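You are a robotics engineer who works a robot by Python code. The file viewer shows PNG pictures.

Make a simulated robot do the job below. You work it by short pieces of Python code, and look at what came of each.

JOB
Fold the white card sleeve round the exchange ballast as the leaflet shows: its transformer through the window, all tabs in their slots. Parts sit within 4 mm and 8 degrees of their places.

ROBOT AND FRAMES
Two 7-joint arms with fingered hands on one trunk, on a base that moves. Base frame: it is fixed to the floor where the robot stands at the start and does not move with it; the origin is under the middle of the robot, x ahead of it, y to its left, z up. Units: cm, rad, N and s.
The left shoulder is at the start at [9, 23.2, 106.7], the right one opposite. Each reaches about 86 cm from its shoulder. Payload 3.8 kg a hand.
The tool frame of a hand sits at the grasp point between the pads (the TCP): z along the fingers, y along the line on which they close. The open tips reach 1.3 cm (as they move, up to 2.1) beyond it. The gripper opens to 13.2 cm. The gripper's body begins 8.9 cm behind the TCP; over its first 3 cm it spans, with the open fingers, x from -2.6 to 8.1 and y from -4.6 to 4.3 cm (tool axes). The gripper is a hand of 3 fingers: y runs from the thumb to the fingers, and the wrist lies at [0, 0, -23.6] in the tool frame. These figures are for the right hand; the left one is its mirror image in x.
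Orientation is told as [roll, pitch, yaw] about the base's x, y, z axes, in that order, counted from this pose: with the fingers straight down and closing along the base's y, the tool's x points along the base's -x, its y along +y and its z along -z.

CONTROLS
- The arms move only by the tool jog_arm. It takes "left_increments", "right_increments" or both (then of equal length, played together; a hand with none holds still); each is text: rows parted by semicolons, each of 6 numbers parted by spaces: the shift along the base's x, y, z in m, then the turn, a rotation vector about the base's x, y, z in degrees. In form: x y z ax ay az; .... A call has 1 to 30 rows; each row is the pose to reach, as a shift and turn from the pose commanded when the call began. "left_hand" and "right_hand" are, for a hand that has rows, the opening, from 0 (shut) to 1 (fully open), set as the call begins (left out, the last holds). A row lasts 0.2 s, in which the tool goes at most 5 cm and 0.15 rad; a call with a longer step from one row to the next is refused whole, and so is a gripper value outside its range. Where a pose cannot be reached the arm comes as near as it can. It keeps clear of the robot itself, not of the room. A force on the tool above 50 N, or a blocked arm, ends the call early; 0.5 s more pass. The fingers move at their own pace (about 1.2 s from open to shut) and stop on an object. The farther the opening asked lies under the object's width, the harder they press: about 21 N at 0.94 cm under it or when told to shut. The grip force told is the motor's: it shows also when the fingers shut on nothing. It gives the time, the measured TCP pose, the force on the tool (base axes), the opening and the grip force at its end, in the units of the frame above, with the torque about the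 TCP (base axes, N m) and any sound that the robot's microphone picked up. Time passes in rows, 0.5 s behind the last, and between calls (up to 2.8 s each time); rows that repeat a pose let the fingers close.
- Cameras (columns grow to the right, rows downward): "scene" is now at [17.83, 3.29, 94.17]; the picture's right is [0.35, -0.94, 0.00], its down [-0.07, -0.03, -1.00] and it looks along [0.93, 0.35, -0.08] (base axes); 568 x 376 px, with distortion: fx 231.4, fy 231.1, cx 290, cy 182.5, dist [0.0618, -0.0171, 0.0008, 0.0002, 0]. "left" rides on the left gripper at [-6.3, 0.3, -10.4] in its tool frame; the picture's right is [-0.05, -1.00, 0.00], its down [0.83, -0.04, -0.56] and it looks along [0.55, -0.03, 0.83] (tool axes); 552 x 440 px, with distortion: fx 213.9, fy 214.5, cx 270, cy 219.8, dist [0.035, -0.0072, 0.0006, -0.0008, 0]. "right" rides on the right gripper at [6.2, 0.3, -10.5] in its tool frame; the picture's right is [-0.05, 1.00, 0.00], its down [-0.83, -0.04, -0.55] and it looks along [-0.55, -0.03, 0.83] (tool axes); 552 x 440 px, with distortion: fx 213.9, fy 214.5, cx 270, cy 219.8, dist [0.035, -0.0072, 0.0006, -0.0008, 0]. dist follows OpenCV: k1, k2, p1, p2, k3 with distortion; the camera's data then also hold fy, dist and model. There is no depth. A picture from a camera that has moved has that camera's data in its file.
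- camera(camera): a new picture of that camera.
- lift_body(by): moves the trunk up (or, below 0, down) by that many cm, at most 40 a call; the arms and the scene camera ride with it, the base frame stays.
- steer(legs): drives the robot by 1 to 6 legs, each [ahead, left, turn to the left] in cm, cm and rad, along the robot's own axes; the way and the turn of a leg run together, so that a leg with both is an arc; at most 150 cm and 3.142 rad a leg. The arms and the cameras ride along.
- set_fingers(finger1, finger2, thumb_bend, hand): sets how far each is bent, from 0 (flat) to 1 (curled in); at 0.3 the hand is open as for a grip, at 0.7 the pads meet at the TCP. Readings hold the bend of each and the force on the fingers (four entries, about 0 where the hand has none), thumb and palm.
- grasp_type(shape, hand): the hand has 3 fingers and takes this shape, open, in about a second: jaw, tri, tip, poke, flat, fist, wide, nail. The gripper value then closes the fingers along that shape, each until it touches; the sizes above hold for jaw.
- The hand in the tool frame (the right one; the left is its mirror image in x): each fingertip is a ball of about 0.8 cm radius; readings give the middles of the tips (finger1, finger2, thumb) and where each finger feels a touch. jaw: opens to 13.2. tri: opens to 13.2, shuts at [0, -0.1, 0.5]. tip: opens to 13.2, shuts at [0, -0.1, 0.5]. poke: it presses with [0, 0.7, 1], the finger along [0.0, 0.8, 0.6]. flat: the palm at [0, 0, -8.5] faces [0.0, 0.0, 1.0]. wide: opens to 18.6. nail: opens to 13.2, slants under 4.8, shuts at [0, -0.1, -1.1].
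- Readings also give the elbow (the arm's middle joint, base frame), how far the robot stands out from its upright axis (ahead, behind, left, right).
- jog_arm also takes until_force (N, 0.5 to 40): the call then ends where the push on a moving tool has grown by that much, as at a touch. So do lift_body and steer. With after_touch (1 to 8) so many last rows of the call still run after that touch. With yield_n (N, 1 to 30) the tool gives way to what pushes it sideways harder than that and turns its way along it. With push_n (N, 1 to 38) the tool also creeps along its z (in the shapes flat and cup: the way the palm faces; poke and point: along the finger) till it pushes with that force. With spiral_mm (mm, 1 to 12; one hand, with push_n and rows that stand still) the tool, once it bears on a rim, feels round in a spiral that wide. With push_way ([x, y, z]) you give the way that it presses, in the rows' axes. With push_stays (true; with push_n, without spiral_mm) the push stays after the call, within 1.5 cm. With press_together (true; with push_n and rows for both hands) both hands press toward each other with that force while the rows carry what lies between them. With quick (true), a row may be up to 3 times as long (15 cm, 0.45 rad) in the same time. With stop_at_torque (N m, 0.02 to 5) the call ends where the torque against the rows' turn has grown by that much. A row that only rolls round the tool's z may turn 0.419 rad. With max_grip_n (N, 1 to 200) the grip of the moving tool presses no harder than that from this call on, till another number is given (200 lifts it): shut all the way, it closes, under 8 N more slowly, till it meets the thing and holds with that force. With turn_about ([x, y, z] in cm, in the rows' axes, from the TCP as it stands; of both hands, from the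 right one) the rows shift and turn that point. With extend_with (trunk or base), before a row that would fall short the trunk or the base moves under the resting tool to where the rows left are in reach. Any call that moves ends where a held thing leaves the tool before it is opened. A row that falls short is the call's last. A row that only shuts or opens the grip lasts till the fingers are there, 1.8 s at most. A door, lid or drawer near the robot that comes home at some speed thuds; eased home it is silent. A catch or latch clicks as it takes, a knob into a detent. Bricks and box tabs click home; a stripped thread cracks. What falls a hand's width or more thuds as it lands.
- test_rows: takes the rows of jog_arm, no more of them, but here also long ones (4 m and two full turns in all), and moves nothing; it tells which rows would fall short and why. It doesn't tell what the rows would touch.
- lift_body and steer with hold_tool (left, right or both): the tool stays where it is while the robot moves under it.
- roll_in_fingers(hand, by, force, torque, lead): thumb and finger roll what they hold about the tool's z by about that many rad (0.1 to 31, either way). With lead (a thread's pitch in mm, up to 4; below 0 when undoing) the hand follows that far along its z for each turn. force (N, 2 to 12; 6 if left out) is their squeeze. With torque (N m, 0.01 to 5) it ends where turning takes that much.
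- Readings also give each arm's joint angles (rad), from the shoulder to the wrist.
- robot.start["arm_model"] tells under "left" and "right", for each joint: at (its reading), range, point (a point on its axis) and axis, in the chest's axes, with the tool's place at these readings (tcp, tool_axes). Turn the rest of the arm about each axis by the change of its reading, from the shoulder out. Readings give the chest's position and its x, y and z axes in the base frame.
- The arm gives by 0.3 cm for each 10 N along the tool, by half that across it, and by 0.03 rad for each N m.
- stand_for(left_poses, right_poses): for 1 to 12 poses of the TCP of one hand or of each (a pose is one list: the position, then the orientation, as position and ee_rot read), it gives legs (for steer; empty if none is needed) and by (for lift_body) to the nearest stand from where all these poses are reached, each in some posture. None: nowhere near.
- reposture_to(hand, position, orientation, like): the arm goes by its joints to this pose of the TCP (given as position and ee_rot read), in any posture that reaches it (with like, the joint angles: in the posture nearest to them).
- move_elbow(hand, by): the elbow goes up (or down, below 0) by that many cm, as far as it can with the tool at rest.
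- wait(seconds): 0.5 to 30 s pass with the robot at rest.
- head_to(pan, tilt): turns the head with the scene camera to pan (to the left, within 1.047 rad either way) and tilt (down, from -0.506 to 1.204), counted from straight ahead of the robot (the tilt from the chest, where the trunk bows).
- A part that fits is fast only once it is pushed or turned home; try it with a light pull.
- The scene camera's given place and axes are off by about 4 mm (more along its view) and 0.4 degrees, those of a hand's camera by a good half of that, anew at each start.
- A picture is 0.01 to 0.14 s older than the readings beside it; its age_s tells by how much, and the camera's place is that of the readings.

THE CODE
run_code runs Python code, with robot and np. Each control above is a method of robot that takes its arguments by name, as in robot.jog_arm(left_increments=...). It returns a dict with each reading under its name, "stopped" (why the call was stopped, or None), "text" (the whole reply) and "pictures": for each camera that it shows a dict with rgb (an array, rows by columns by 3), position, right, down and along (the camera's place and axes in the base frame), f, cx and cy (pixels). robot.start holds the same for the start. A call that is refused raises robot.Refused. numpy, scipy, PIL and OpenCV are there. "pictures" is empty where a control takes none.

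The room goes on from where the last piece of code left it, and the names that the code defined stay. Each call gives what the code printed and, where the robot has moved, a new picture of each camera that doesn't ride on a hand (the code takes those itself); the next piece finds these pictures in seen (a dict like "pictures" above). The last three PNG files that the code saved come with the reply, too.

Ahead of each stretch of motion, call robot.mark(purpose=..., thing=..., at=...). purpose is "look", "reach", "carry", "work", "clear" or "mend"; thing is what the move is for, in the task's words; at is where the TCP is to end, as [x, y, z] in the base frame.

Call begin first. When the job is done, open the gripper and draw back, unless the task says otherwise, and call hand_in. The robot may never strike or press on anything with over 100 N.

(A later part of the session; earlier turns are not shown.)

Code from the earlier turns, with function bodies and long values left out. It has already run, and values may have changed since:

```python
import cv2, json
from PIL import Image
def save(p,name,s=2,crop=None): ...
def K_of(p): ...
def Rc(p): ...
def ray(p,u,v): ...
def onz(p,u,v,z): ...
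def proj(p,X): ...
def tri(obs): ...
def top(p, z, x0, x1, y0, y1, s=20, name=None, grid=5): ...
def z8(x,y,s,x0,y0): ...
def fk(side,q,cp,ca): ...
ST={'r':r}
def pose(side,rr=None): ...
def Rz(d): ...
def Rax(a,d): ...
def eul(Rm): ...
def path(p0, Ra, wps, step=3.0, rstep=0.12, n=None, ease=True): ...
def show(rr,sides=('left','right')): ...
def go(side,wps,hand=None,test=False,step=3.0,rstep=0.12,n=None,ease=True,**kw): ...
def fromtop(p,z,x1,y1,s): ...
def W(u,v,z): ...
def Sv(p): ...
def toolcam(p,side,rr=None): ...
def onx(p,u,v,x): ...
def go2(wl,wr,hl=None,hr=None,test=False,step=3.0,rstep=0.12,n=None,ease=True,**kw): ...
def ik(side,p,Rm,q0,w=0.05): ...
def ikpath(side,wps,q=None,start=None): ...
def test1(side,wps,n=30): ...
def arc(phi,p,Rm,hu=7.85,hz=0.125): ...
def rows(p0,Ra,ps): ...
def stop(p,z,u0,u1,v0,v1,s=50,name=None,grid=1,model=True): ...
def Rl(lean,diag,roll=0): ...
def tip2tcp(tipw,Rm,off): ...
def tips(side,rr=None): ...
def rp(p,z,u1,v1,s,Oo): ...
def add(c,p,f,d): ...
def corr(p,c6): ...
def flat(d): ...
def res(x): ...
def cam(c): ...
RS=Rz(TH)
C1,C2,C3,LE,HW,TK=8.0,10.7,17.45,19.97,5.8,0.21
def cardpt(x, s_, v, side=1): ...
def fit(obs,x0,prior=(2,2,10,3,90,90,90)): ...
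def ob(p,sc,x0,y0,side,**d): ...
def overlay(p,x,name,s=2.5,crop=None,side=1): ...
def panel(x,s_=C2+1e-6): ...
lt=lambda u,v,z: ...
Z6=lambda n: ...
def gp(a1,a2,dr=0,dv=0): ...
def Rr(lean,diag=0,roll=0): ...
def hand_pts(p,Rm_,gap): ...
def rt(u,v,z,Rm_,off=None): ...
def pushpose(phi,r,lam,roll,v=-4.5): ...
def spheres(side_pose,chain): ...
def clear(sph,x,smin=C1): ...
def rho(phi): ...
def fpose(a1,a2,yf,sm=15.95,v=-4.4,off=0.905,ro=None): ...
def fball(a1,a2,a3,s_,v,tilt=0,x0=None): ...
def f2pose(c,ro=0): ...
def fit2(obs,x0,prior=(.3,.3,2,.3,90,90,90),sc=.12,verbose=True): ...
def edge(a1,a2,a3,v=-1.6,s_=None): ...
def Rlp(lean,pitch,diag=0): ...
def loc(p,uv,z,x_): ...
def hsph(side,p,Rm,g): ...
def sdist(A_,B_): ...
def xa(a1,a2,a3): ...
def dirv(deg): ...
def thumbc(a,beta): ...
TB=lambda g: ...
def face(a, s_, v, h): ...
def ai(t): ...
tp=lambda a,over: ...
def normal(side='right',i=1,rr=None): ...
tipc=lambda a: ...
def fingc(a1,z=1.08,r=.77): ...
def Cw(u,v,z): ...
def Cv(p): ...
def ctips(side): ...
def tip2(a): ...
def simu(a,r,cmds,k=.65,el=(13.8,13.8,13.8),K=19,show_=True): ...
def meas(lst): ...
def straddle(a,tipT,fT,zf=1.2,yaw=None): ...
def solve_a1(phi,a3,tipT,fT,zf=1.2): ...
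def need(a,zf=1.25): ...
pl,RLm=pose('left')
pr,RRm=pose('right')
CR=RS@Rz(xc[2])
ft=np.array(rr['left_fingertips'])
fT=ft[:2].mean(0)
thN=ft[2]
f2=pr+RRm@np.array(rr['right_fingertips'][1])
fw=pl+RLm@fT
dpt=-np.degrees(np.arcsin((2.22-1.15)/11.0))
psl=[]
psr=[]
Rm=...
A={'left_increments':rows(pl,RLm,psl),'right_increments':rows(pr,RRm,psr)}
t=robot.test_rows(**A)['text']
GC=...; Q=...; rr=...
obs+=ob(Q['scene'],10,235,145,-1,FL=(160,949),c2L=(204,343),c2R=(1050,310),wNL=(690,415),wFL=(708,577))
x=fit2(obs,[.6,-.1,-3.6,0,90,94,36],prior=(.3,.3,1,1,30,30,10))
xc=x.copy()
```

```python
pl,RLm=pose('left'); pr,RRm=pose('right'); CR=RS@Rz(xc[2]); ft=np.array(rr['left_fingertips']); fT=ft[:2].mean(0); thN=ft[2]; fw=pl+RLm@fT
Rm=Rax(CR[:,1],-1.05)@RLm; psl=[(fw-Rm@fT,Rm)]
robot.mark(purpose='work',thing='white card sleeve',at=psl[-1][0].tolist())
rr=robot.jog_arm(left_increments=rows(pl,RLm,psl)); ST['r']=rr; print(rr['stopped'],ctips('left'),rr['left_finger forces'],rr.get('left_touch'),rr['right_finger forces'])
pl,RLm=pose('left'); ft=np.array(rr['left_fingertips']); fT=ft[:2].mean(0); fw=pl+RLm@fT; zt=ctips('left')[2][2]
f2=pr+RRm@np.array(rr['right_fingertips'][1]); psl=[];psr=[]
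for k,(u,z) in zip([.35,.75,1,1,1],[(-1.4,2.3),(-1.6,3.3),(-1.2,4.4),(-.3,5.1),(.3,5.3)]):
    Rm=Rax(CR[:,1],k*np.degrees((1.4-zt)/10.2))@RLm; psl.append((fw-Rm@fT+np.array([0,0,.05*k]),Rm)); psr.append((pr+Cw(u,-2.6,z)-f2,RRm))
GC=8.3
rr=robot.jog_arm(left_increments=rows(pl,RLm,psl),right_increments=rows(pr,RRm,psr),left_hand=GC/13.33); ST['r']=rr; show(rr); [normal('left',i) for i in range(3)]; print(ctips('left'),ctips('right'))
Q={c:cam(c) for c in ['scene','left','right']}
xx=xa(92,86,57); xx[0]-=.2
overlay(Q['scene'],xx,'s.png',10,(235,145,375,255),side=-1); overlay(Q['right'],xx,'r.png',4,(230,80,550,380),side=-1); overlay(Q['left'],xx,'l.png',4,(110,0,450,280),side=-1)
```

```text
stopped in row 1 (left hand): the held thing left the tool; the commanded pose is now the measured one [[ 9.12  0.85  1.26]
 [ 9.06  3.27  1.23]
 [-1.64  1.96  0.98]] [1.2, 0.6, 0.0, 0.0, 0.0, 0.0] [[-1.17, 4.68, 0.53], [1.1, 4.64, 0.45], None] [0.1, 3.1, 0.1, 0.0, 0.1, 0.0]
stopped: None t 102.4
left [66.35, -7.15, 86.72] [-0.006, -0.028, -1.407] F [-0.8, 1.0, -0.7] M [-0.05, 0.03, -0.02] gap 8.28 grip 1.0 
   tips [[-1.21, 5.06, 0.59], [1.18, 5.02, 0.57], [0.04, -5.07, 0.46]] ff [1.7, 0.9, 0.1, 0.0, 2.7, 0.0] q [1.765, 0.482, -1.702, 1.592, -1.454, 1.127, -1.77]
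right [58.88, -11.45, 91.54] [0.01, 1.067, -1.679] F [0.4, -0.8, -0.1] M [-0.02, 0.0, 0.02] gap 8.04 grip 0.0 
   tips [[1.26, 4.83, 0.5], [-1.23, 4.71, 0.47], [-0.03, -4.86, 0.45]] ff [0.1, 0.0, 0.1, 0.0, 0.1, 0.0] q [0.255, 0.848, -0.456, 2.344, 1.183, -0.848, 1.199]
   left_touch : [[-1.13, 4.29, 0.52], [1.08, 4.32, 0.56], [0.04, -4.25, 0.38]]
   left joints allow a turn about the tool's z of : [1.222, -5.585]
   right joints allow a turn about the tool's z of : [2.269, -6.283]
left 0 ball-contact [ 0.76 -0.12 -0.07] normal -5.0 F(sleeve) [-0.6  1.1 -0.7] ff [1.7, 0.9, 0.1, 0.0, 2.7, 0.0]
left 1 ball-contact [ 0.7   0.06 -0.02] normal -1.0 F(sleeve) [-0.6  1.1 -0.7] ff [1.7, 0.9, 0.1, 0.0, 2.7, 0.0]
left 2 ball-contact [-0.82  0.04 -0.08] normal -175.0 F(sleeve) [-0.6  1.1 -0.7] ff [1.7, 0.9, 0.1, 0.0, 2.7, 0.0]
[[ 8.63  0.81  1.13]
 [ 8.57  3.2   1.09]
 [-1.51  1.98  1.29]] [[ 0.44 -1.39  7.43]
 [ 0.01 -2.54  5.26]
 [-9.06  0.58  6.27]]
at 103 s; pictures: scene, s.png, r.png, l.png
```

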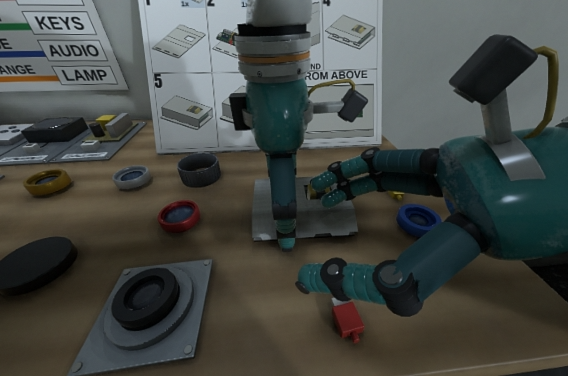

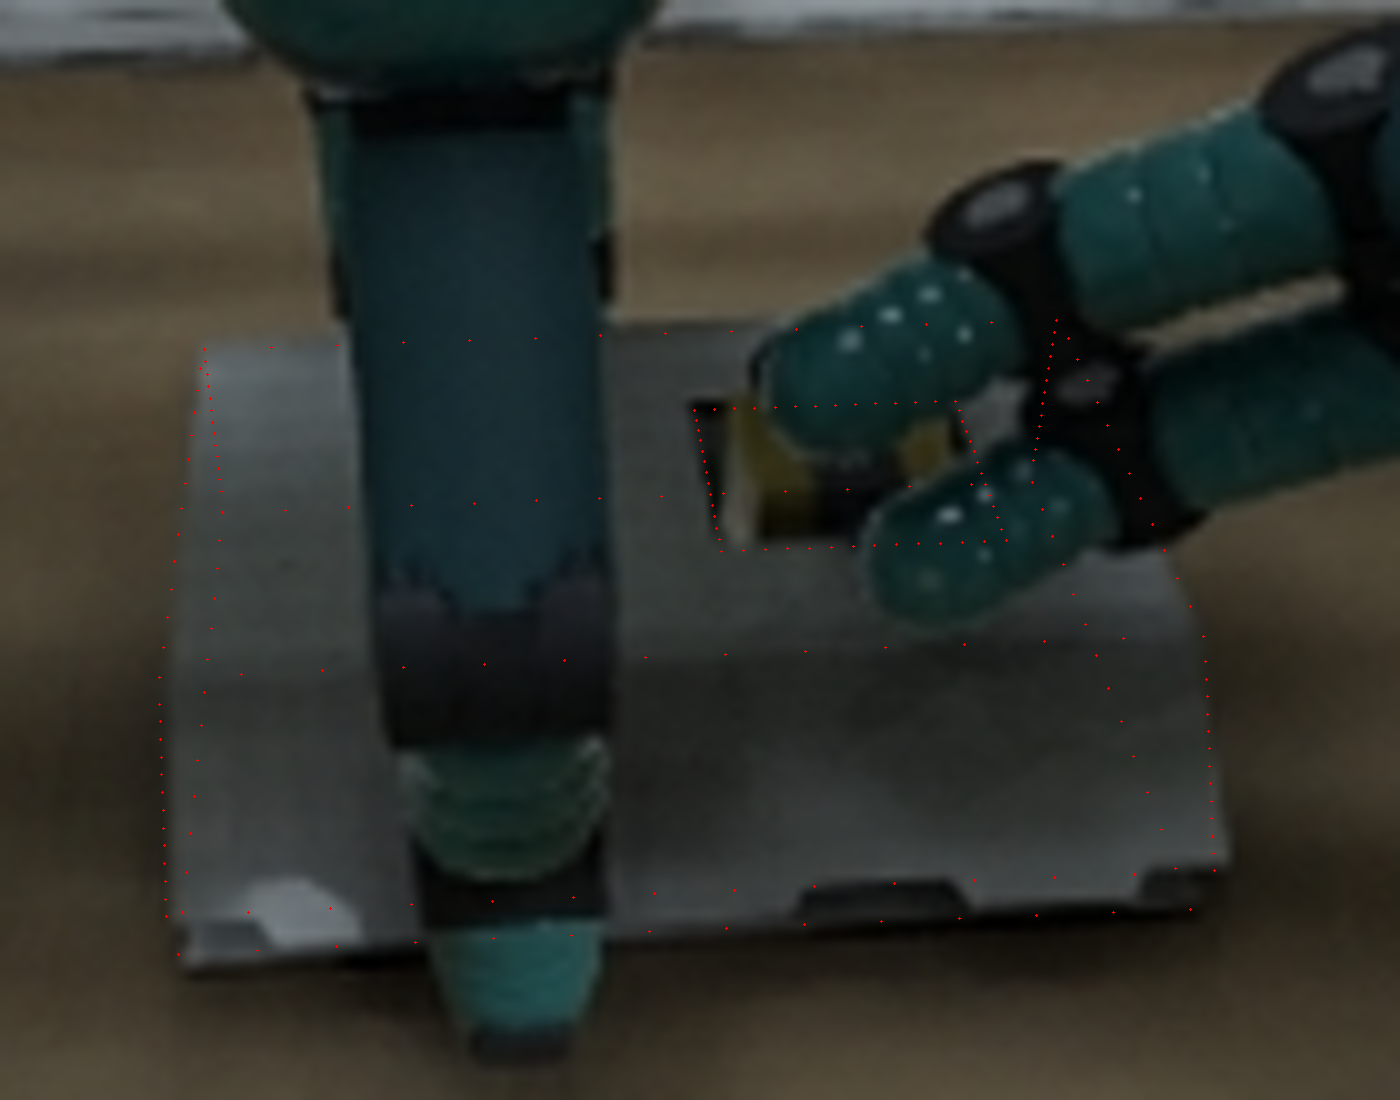

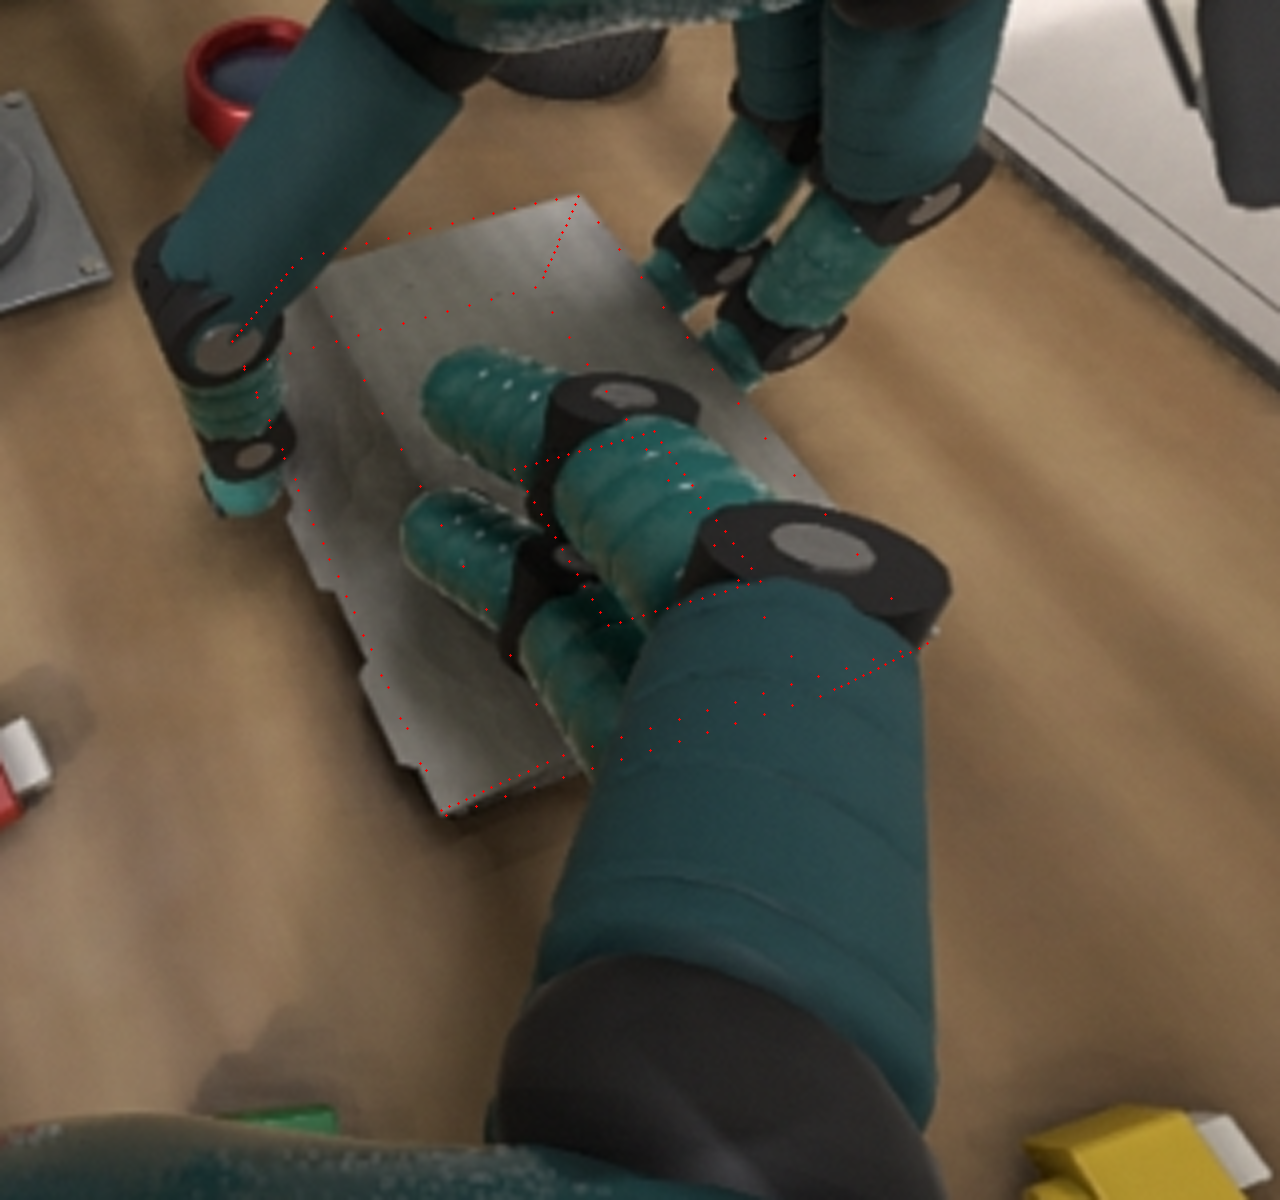

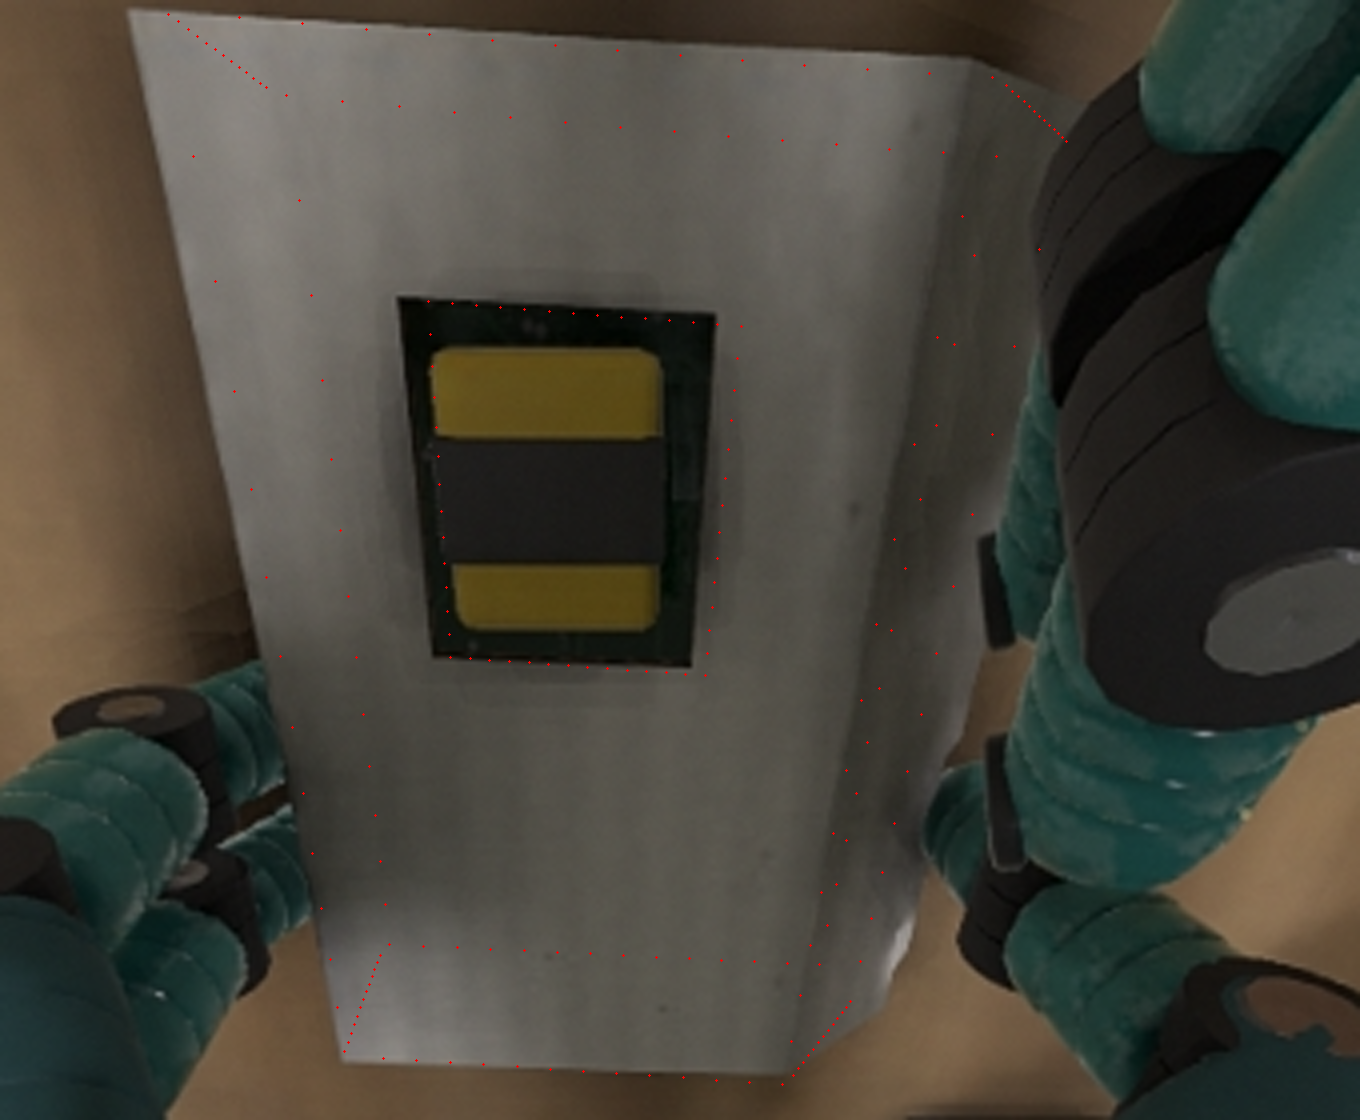

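```python
obs=ob(Q['left'],4,110,0,-1,c2R=(128,9),wNR=(397,295),wFR=(717,314),wNL=(433,657),wFL=(693,668),c2L=(342,1062),c3L=(790,1074),c3R=(970,57),FL=(881,1011))
obs+=ob(Q['right'],4,230,80,-1,c2L=(580,193),FR=(440,815),c3L=(310,272))
obs+=ob(Q['scene'],10,235,145,-1,FL=(171,927),FR=(1230,862),c2L=(203,344),wNL=(688,400),wFL=(713,546),c3L=(168,683))+ob(Q['scene'],10,235,145,1,NL=(184,965))
x=fit2(obs,[.45,-.1,-3.6,0,88,92,42],prior=(.5,.3,2,1,30,30,10))
xc=x.copy(); xc[3]=0
meas([('left',4,110,0,dict(coreFR=((664,438),3.26),coreFL=((661,564),3.26),coreBR=((433,437),3.26),coreBL=((444,562),3.26)))])
print(Cv(cardpt(x,LE,1.9,-1)),Cv(cardpt(x,C3,1.9,0)),Cv(cardpt(x,C2,1.9,0)),ctips('left'),ctips('right'),rr['left_bend'],GC)
```

```text
x [ 0.22 -0.18 -2.23  0.53 82.54 96.92 40.85] sd [0.13 0.07 0.1  0.47 2.61 2.79 1.28] rms 0.81 cam offs [ 0.08  0.04 -0.15 -0.04 -0.01  0.1  -0.02 -0.02  0.01]
[('c2R', [-0.5, -0.3]), ('wNR', [1.2, 0.3]), ('wFR', [0.8, -0.2]), ('wNL', [0.7, 0.3]), ('wFL', [0.2, 0.1]), ('c2L', [-0.3, -0.3]), ('c3L', [-1.7, 0.7]), ('c3R', [-1.3, -0.3]), ('FL', [0.5, -0.3]), ('c2L', [0.1, 0.5]), ('FR', [0.7, 0.2]), ('c3L', [-1.1, -0.8]), ('FL', [0.0, -0.1]), ('FR', [-0.1, -0.1]), ('c2L', [-0.5, -0.0]), ('wNL', [0.1, 0.1]), ('wFL', [0.7, 0.1]), ('c3L', [-0.1, 0.1]), ('NL', [-0.1, -0.1])]
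left {'coreFR': [3.84, -3.01], 'coreFL': [3.81, -1.82], 'coreBR': [6.12, -2.92], 'coreBL': [6.12, -1.75]}
[-0.39975705  1.9         1.29258203] [1.57561629 1.9        2.86080561] [8.32561599 1.9        2.85877688] [[ 9.06  0.74  1.13]
 [ 9.05  3.13  1.09]
 [-1.05  2.13  1.29]] [[ 0.83 -1.28  7.43]
 [ 0.37 -2.42  5.26]
 [-8.63  0.9   6.27]] [0.45, 0.45, 0.46] 8.3
at 103 s; pictures: none, as the robot has not moved
```

```python
pl,RLm=pose('left'); pr,RRm=pose('right'); f2=pr+RRm@np.array(rr['right_fingertips'][1])
psr=[(pr+Cw(u,-2.5,z)-f2,RRm) for u,z in [(.6,5.3),(1.0,5.3),(1.3,5.25)]]; psl=[(pl,RLm)]*3
print(sdist(hsph('left',pl,RLm,7.3),hsph('right',*psr[-1],8)))
GC=7.25
robot.mark(purpose='work',thing='white card sleeve',at=pl.tolist())
rr=robot.jog_arm(left_increments=rows(pl,RLm,psl),right_increments=rows(pr,RRm,psr),left_hand=GC/13.33); ST['r']=rr; show(rr); [normal('left',i) for i in range(3)]; print(ctips('left'),ctips('right'))
Q={c:cam(c) for c in ['scene','left','right']}
xx=xa(87,85,85); xx[0]-=.45
overlay(Q['scene'],xx,'s.png',10,(235,145,375,255),side=-1); overlay(Q['right'],xx,'r.png',5,(240,100,500,330),side=-1); overlay(Q['left'],xx,'l.png',4,(110,0,450,290),side=-1)
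```

```text
(1.11, (51, 24))
stopped: None t 103.9
left [66.37, -7.14, 86.71] [-0.006, -0.028, -1.407] F [0.5, -0.2, -1.1] M [0.02, 0.01, -0.04] gap 6.68 grip 3.0 
   tips [[-1.21, 4.22, 0.48], [1.16, 4.17, 0.45], [-0.04, -4.19, 0.39]] ff [3.2, 2.2, 0.1, 0.0, 5.5, 0.0] q [1.765, 0.482, -1.702, 1.592, -1.454, 1.127, -1.77]
right [59.99, -11.33, 91.55] [0.01, 1.067, -1.681] F [0.1, -0.7, 0.4] M [-0.01, 0.0, -0.01] gap 8.04 grip 0.0 
   tips [[1.26, 4.83, 0.5], [-1.23, 4.71, 0.47], [-0.03, -4.86, 0.45]] ff [0.0, 0.1, 0.0, 0.0, 0.0, 0.0] q [0.278, 0.848, -0.454, 2.313, 1.21, -0.848, 1.182]
   left_touch : [[-1.2, 3.59, 0.53], [1.11, 3.49, 0.47], [0.21, -4.03, 0.75]]
   left joints allow a turn about the tool's z of : [1.222, -5.585]
   right joints allow a turn about the tool's z of : [2.269, -6.283]
left 0 ball-contact [ 0.63 -0.04  0.05] normal 4.0 F(sleeve) [ 0.4 -0.3 -1.1] ff [3.2, 2.2, 0.1, 0.0, 5.5, 0.0]
left 1 ball-contact [0.68 0.01 0.01] normal 1.0 F(sleeve) [ 0.4 -0.3 -1.1] ff [3.2, 2.2, 0.1, 0.0, 5.5, 0.0]
left 2 ball-contact [-0.17 -0.23  0.37] normal 115.0 F(sleeve) [ 0.4 -0.3 -1.1] ff [3.2, 2.2, 0.1, 0.0, 5.5, 0.0]
[[ 8.24  0.76  1.24]
 [ 8.22  3.13  1.2 ]
 [-0.15  2.05  1.35]] [[ 1.94 -1.36  7.44]
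 [ 1.48 -2.51  5.27]
 [-7.51  0.83  6.28]]
at 104 s; pictures: scene, s.png, r.png, l.png
```

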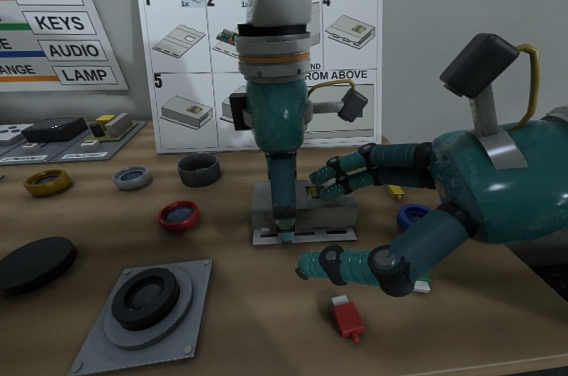

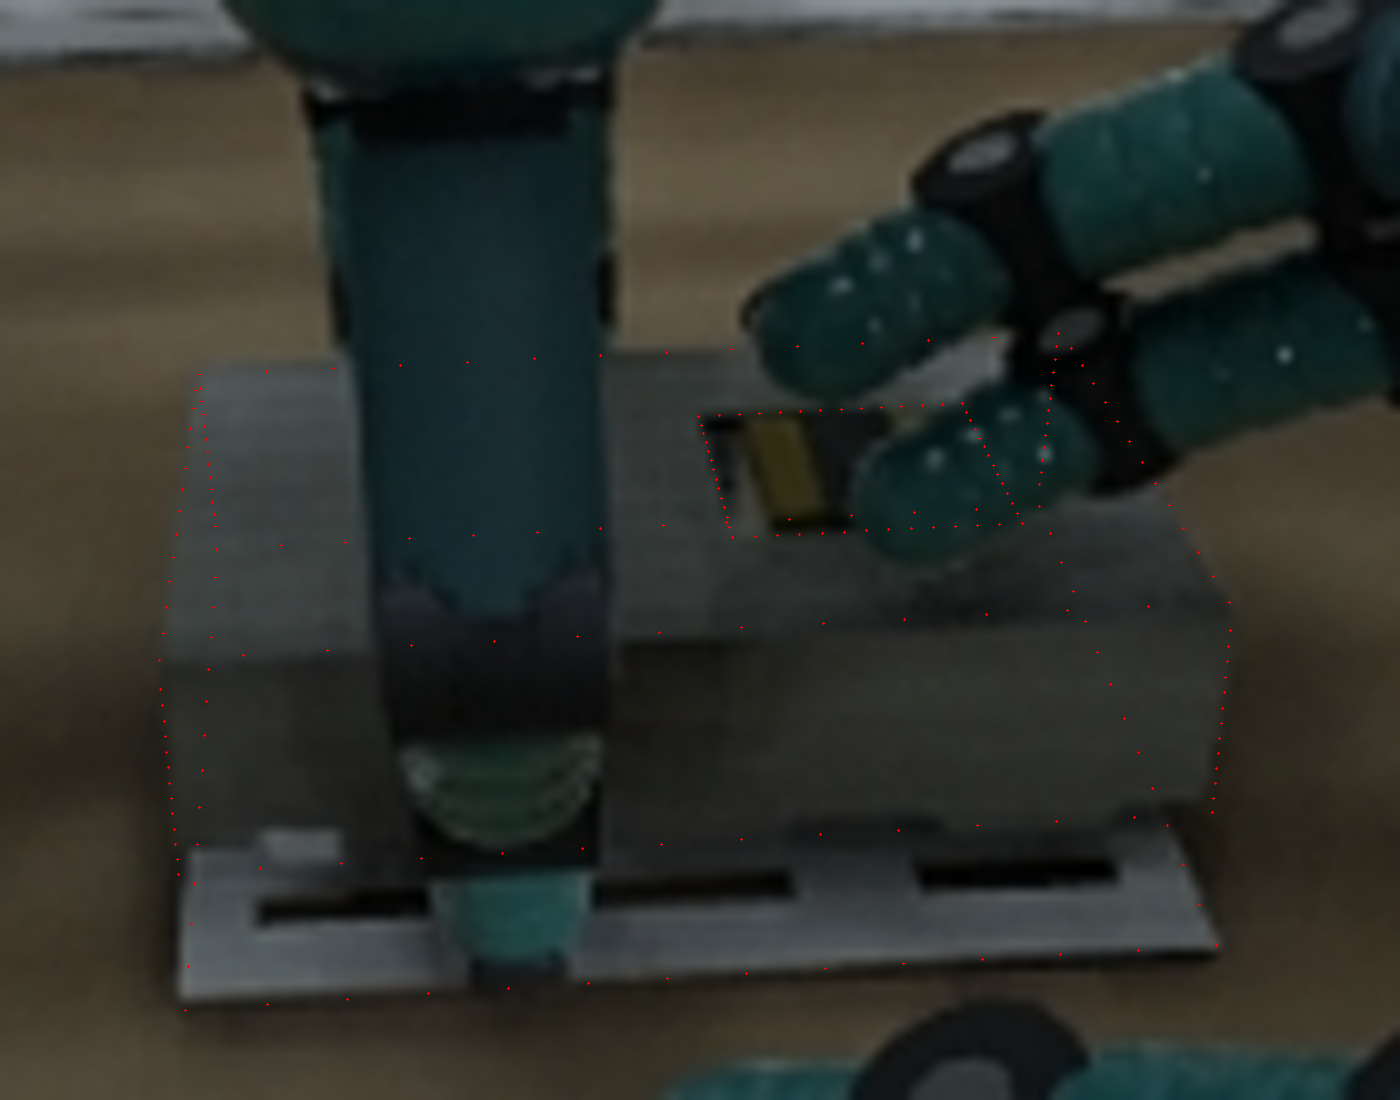

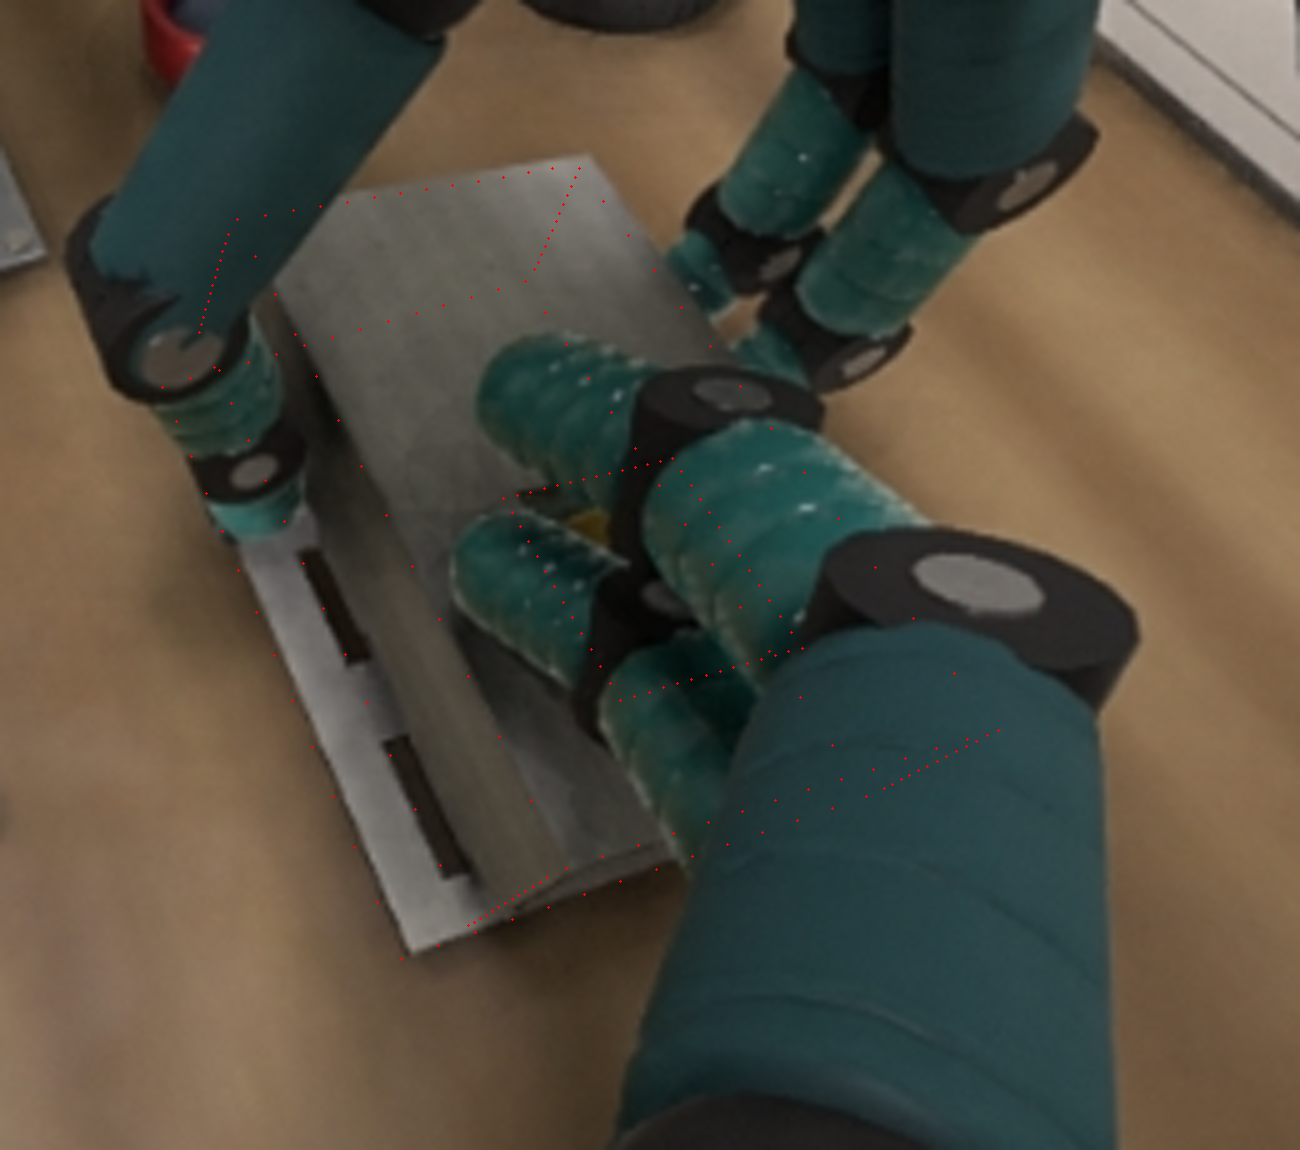

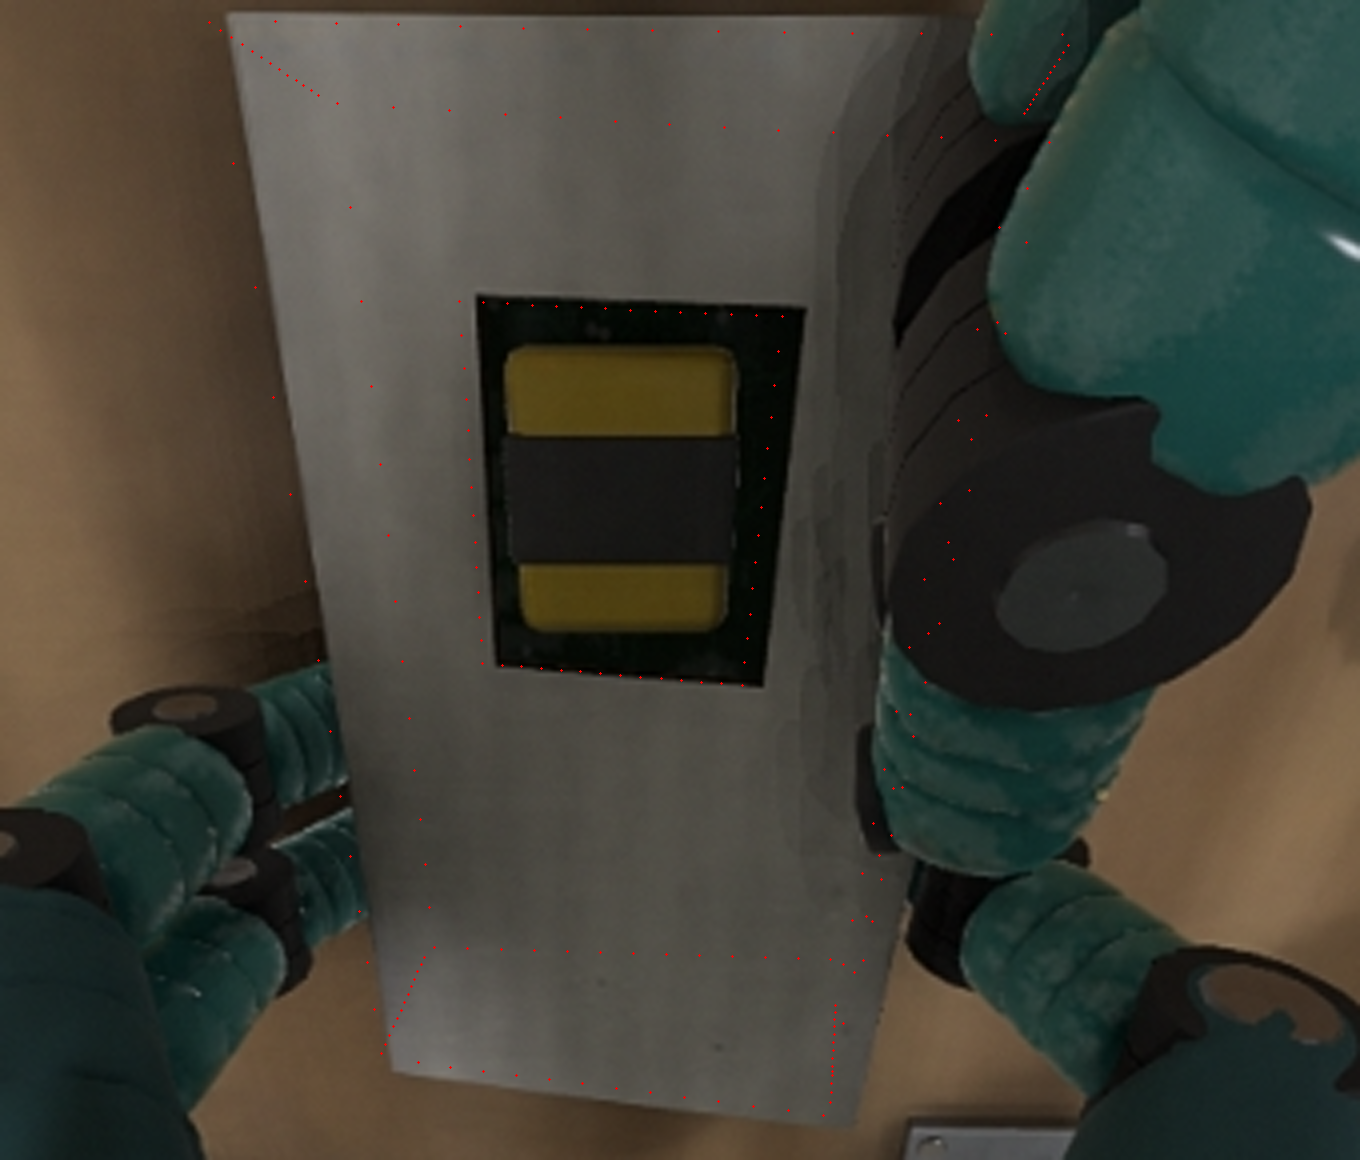

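```python
def enh(p,name,s,crop,g=.6):
    im=p['rgb'][crop[1]:crop[3],crop[0]:crop[2]].astype(float); im=(im/np.percentile(im,99.5)).clip(0,1)**g
    Image.fromarray(cv2.resize((im*255).astype(np.uint8),None,fx=s,fy=s,interpolation=cv2.INTER_CUBIC)).save(name)
def avg(c,n=6):
    ps=[cam(c) for _ in range(n)]; p=dict(ps[0]); p['rgb']=np.mean([q['rgb'].astype(float) for q in ps],0).round().astype(np.uint8); return p
Q={c:avg(c) for c in ['scene','left','right']}
enh(Q['scene'],'s.png',12,(245,175,365,255)); enh(Q['right'],'r.png',12,(275,180,385,300),.7)
obs=ob(Q['left'],4,110,0,-1,c2R=(226,12),wNR=(476,294),wFR=(807,308),wNL=(496,665),wFL=(764,688),c2L=(392,1071),c3L=(856,1126))
obs+=ob(Q['right'],5,240,100,-1,c2L=(590,154),c3R=(568,872),FR=(500,905))+ob(Q['right'],5,240,100,1,NR=(413,953))
obs+=ob(Q['scene'],10,235,145,-1,FL=(180,848),FR=(1210,805),c2L=(198,367),wNL=(697,417),wFL=(733,535),c3L=(162,662),c3R=(1230,608))+ob(Q['scene'],10,235,145,1,NL=(178,998),NR=(1220,948))
x=fit2(obs,[-.3,-.1,-2.2,0,87,85,95],prior=(.5,.3,2,3,30,30,10))
```

```text
x [-0.24 -0.2  -2.02  1.69 88.1  82.78 95.32] sd [0.09 0.07 0.12 0.51 1.27 1.58 1.27] rms 1.3 cam offs [ 0.09  0.03 -0.03 -0.13 -0.   -0.05  0.04 -0.02  0.06]
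[('c2R', [-1.5, -0.8]), ('wNR', [0.7, 0.7]), ('wFR', [1.2, 0.7]), ('wNL', [0.9, 0.7]), ('wFL', [0.6, 0.2]), ('c2L', [0.3, -1.5]), ('c3L', [-2.9, -0.5]), ('c2L', [-1.6, 0.1]), ('c3R', [0.7, -1.5]), ('FR', [0.1, 1.7]), ('NR', [-0.0, 0.1]), ('FL', [-0.1, 0.6]), ('FR', [-0.6, -1.4]), ('c2L', [-0.3, 0.5]), ('wNL', [0.2, -0.3]), ('wFL', [0.1, 0.4]), ('c3L', [-0.5, 0.4]), ('c3R', [0.6, -0.4]), ('NL', [0.6, 0.8]), ('NR', [-0.0, -1.0])]
at 104 s; pictures: s.png, r.png
```

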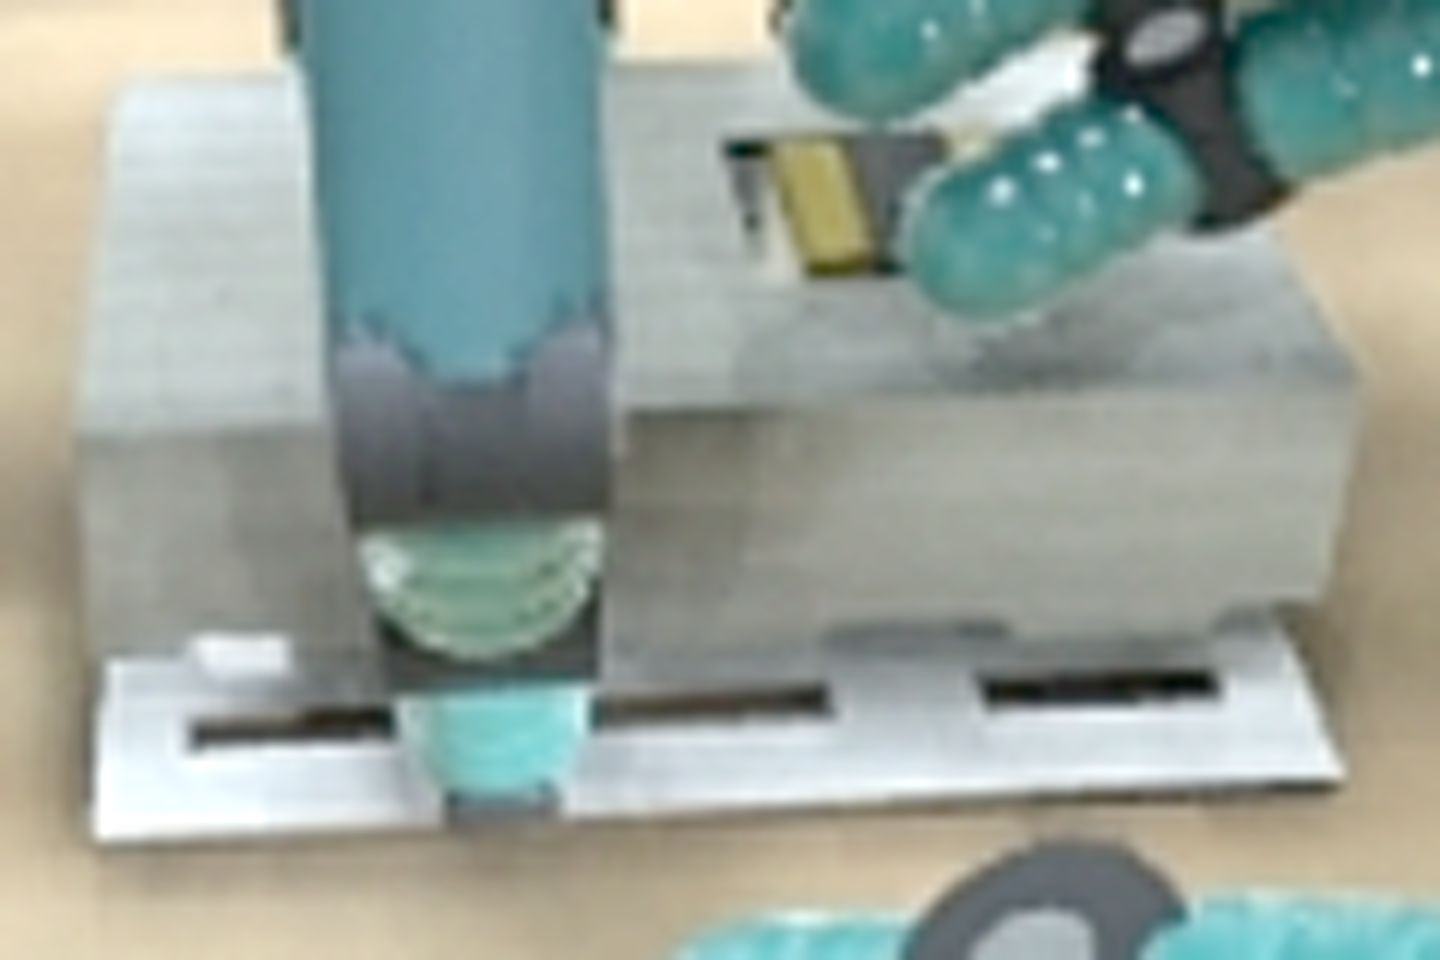

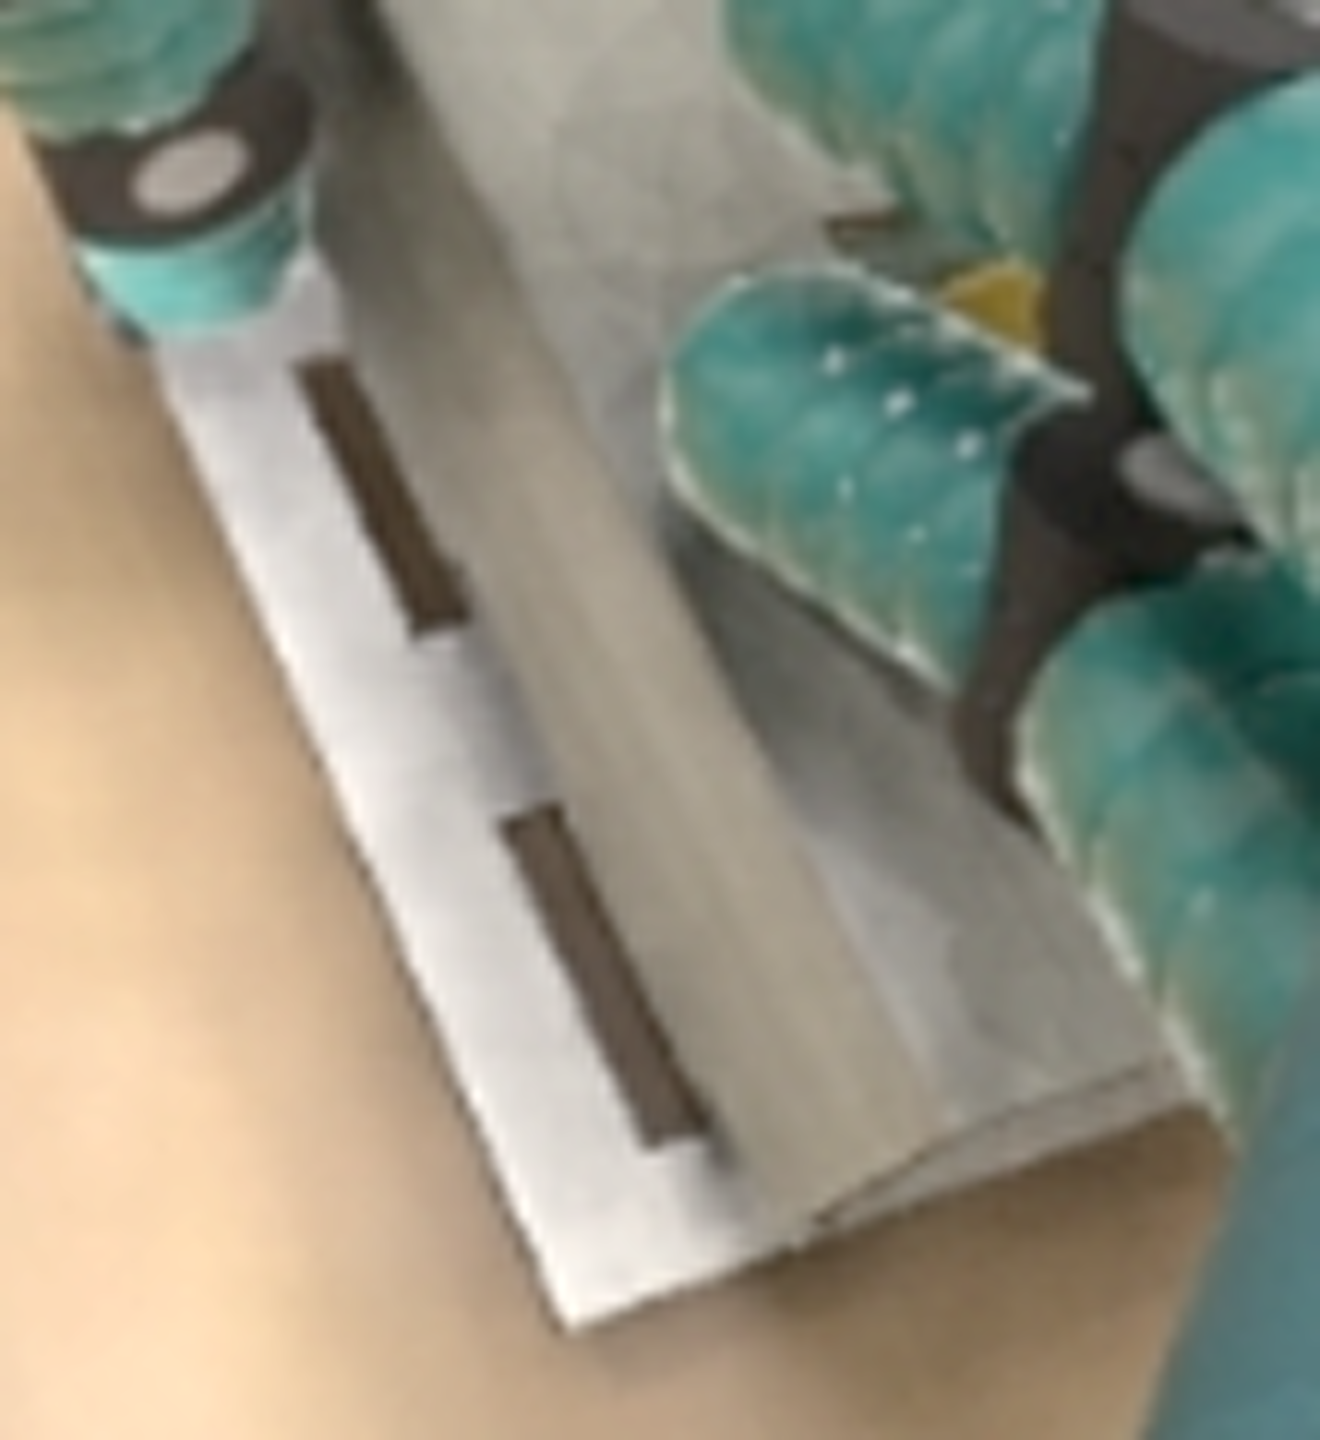

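```python
xc=x.copy(); xc[3]=0
def T2(s_,r_):
    a=z8(*s_,12,245,175); b=z8(*r_,12,275,180)
    o1,d1=ray(Q['scene'],*a); o2,d2=ray(Q['right'],*b); o1=o1+RS@np.array([.04,-.02,.06]); o2=o2+RS@np.array([-.13,0,-.05])
    t=np.linalg.lstsq(np.array([d1,-d2]).T,o2-o1,rcond=None)[0]; p1=o1+d1*t[0]; p2=o2+d2*t[1]
    # intersection in the u-z plane only
    A1,B1,A2,B2=Cv(o1),Cv(o1+d1)-Cv(o1),Cv(o2),Cv(o2+d2)-Cv(o2); t=np.linalg.solve(np.array([B1[[0,2]],-B2[[0,2]]]).T,(A2-A1)[[0,2]])
    return Cv((p1+p2)/2).round(2),round(np.linalg.norm(p1-p2),2),(A1+B1*t[0]).round(2)
for k,(s_,r_) in dict(NR=((1345,775),(568,1333)),s3FR=((1225,697),(648,1150)),s3BR=((1215,665),(712,1133)),s3FL=((985,715),(498,824)),s3BL=((975,680),(560,803)),s2FR=((835,715),(413,638)),s2BR=((828,683),(475,620)),tabRR=((1213,640),(706,1108)),tabMR=((820,662),(462,572)),FR=((1320,598),(775,1245)),c3R=((1360,375),(945,1130))).items(): print(k,T2(s_,r_))
print(Cv(cardpt(x,LE+.3,-4.7,-1)).round(2),Cv(cardpt(x,LE,-5.8,-1)).round(2),Cv(cardpt(x,1.42,-4.9,1)).round(2),ctips('left'),ctips('right'))
```

```text
NR (array([-0.02, -5.81,  0.12]), np.float64(0.03), array([-0.01, -5.84,  0.09]))
s3FR (array([ 0.93, -4.94,  0.21]), np.float64(0.01), array([ 0.93, -4.95,  0.2 ]))
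s3BR (array([ 1.37, -4.97,  0.17]), np.float64(0.01), array([ 1.38, -4.98,  0.16]))
s3FL (array([ 0.93, -2.6 ,  0.16]), np.float64(0.02), array([ 0.95, -2.62,  0.13]))
s3BL (array([ 1.4 , -2.6 ,  0.15]), np.float64(0.03), array([ 1.42, -2.62,  0.1 ]))
s2FR (array([ 0.91, -1.15,  0.28]), np.float64(0.03), array([ 0.89, -1.14,  0.32]))
s2BR (array([ 1.39, -1.16,  0.22]), np.float64(0.0), array([ 1.39, -1.16,  0.22]))
tabRR (array([ 1.27, -4.88,  0.63]), np.float64(0.01), array([ 1.26, -4.87,  0.64]))
tabMR (array([ 1.27, -1.  ,  0.71]), np.float64(0.09), array([ 1.35, -1.05,  0.57]))
FR (array([ 1.12, -5.81,  1.26]), np.float64(0.07), array([ 1.06, -5.74,  1.35]))
c3R (array([ 1.33, -5.82,  3.88]), np.float64(0.05), array([ 1.29, -5.77,  3.94]))
[ 1.1 -4.7  1.1] [ 1.12 -5.8   1.4 ] [ 1.42 -4.9   0.25] [[8.71 0.77 1.24]
 [8.7  3.14 1.2 ]
 [0.32 2.09 1.35]] [[ 2.4  -1.34  7.44]
 [ 1.93 -2.48  5.27]
 [-7.05  0.89  6.28]]
at 104 s; pictures: none, as the robot has not moved
```

```python
pl,RLm=pose('left'); pr,RRm=pose('right'); f2=pr+RRm@np.array(rr['right_fingertips'][1])
pts=[(1.85,-2.0,5.15),(1.75,-1.5,4.95),(1.7,-1.4,4.7),(1.68,-1.4,4.45),(1.67,-1.4,4.2),(1.66,-1.4,4.0),(1.66,-1.4,3.8),(1.66,-1.4,3.65),(1.66,-1.4,3.5)]
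psr=[(pr+Cw(*c)-f2,RRm) for c in pts]
print([sdist(hsph('left',pl,RLm,6.7),hsph('right',*r,8))[0] for r in psr])
robot.mark(purpose='work',thing='white card sleeve',at=psr[-1][0].tolist())
rr=robot.jog_arm(right_increments=rows(pr,RRm,psr),until_force=9); ST['r']=rr; show(rr); [normal('left',i) for i in range(3)]; normal(); print(ctips('left'),ctips('right'))
Q={c:avg(c,4) for c in ['scene','left','right']}
enh(Q['scene'],'s.png',12,(245,175,365,255)); enh(Q['right'],'r.png',7,(260,110,440,300),.7); enh(Q['left'],'l.png',4,(110,0,450,290),.7)
```

```text
[0.98, 1.08, 1.3, 1.53, 1.6, 1.58, 1.54, 1.51, 1.49]
stopped: None t 106.0
left [66.38, -7.13, 86.68] [-0.006, -0.029, -1.403] F [2.0, 1.1, -0.5] M [0.01, 0.02, 0.0] gap 7.18 grip 1.2 
   tips [[-1.2, 4.5, 0.61], [1.22, 4.51, 0.4], [0.01, -4.41, 0.41]] ff [1.7, 1.2, 0.0, 0.0, 1.5, 0.0] q [1.761, 0.48, -1.702, 1.588, -1.454, 1.127, -1.772]
right [59.43, -10.38, 90.07] [0.042, 1.073, -1.655] F [0.6, -0.1, 7.8] M [-0.01, -0.42, -0.01] gap 8.03 grip 0.0 
   tips [[1.26, 4.83, 0.5], [-1.13, 4.88, 0.53], [-0.03, -4.86, 0.45]] ff [0.0, 8.6, 0.0, 0.1, 0.0, 0.1] q [0.265, 0.808, -0.497, 2.295, 1.145, -0.827, 1.169]
   left_touch : [[-1.27, 3.84, 0.44], [1.11, 3.78, 0.4], [-0.04, -3.67, 0.64]]
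   right_touch : [None, [-1.62, 5.07, 1.42], None]
   right joints allow a turn about the tool's z of : [2.269, -6.283]
left 0 ball-contact [ 0.66  0.03 -0.18] normal -15.0 F(sleeve) [ 2.2  0.6 -0.5] ff [1.7, 1.2, 0.0, 0.0, 1.5, 0.0]
left 1 ball-contact [ 0.73  0.07 -0.01] normal -1.0 F(sleeve) [ 2.2  0.6 -0.5] ff [1.7, 1.2, 0.0, 0.0, 1.5, 0.0]
left 2 ball-contact [-0.73  0.09  0.23] normal 162.0 F(sleeve) [ 2.2  0.6 -0.5] ff [1.7, 1.2, 0.0, 0.0, 1.5, 0.0]
right 1 ball-contact [-0.38 -0.45  0.85] normal 114.0 F(sleeve) [ 0.6 -0.2  7.8] ff [0.0, 8.6, 0.0, 0.1, 0.0, 0.1]
[[9.   0.79 1.08]
 [9.05 3.22 1.22]
 [0.11 2.13 1.3 ]] [[ 2.   -0.31  6.04]
 [ 1.76 -1.4   3.92]
 [-7.42  1.94  4.73]]
at 106 s; pictures: scene, s.png, r.png, l.png
```

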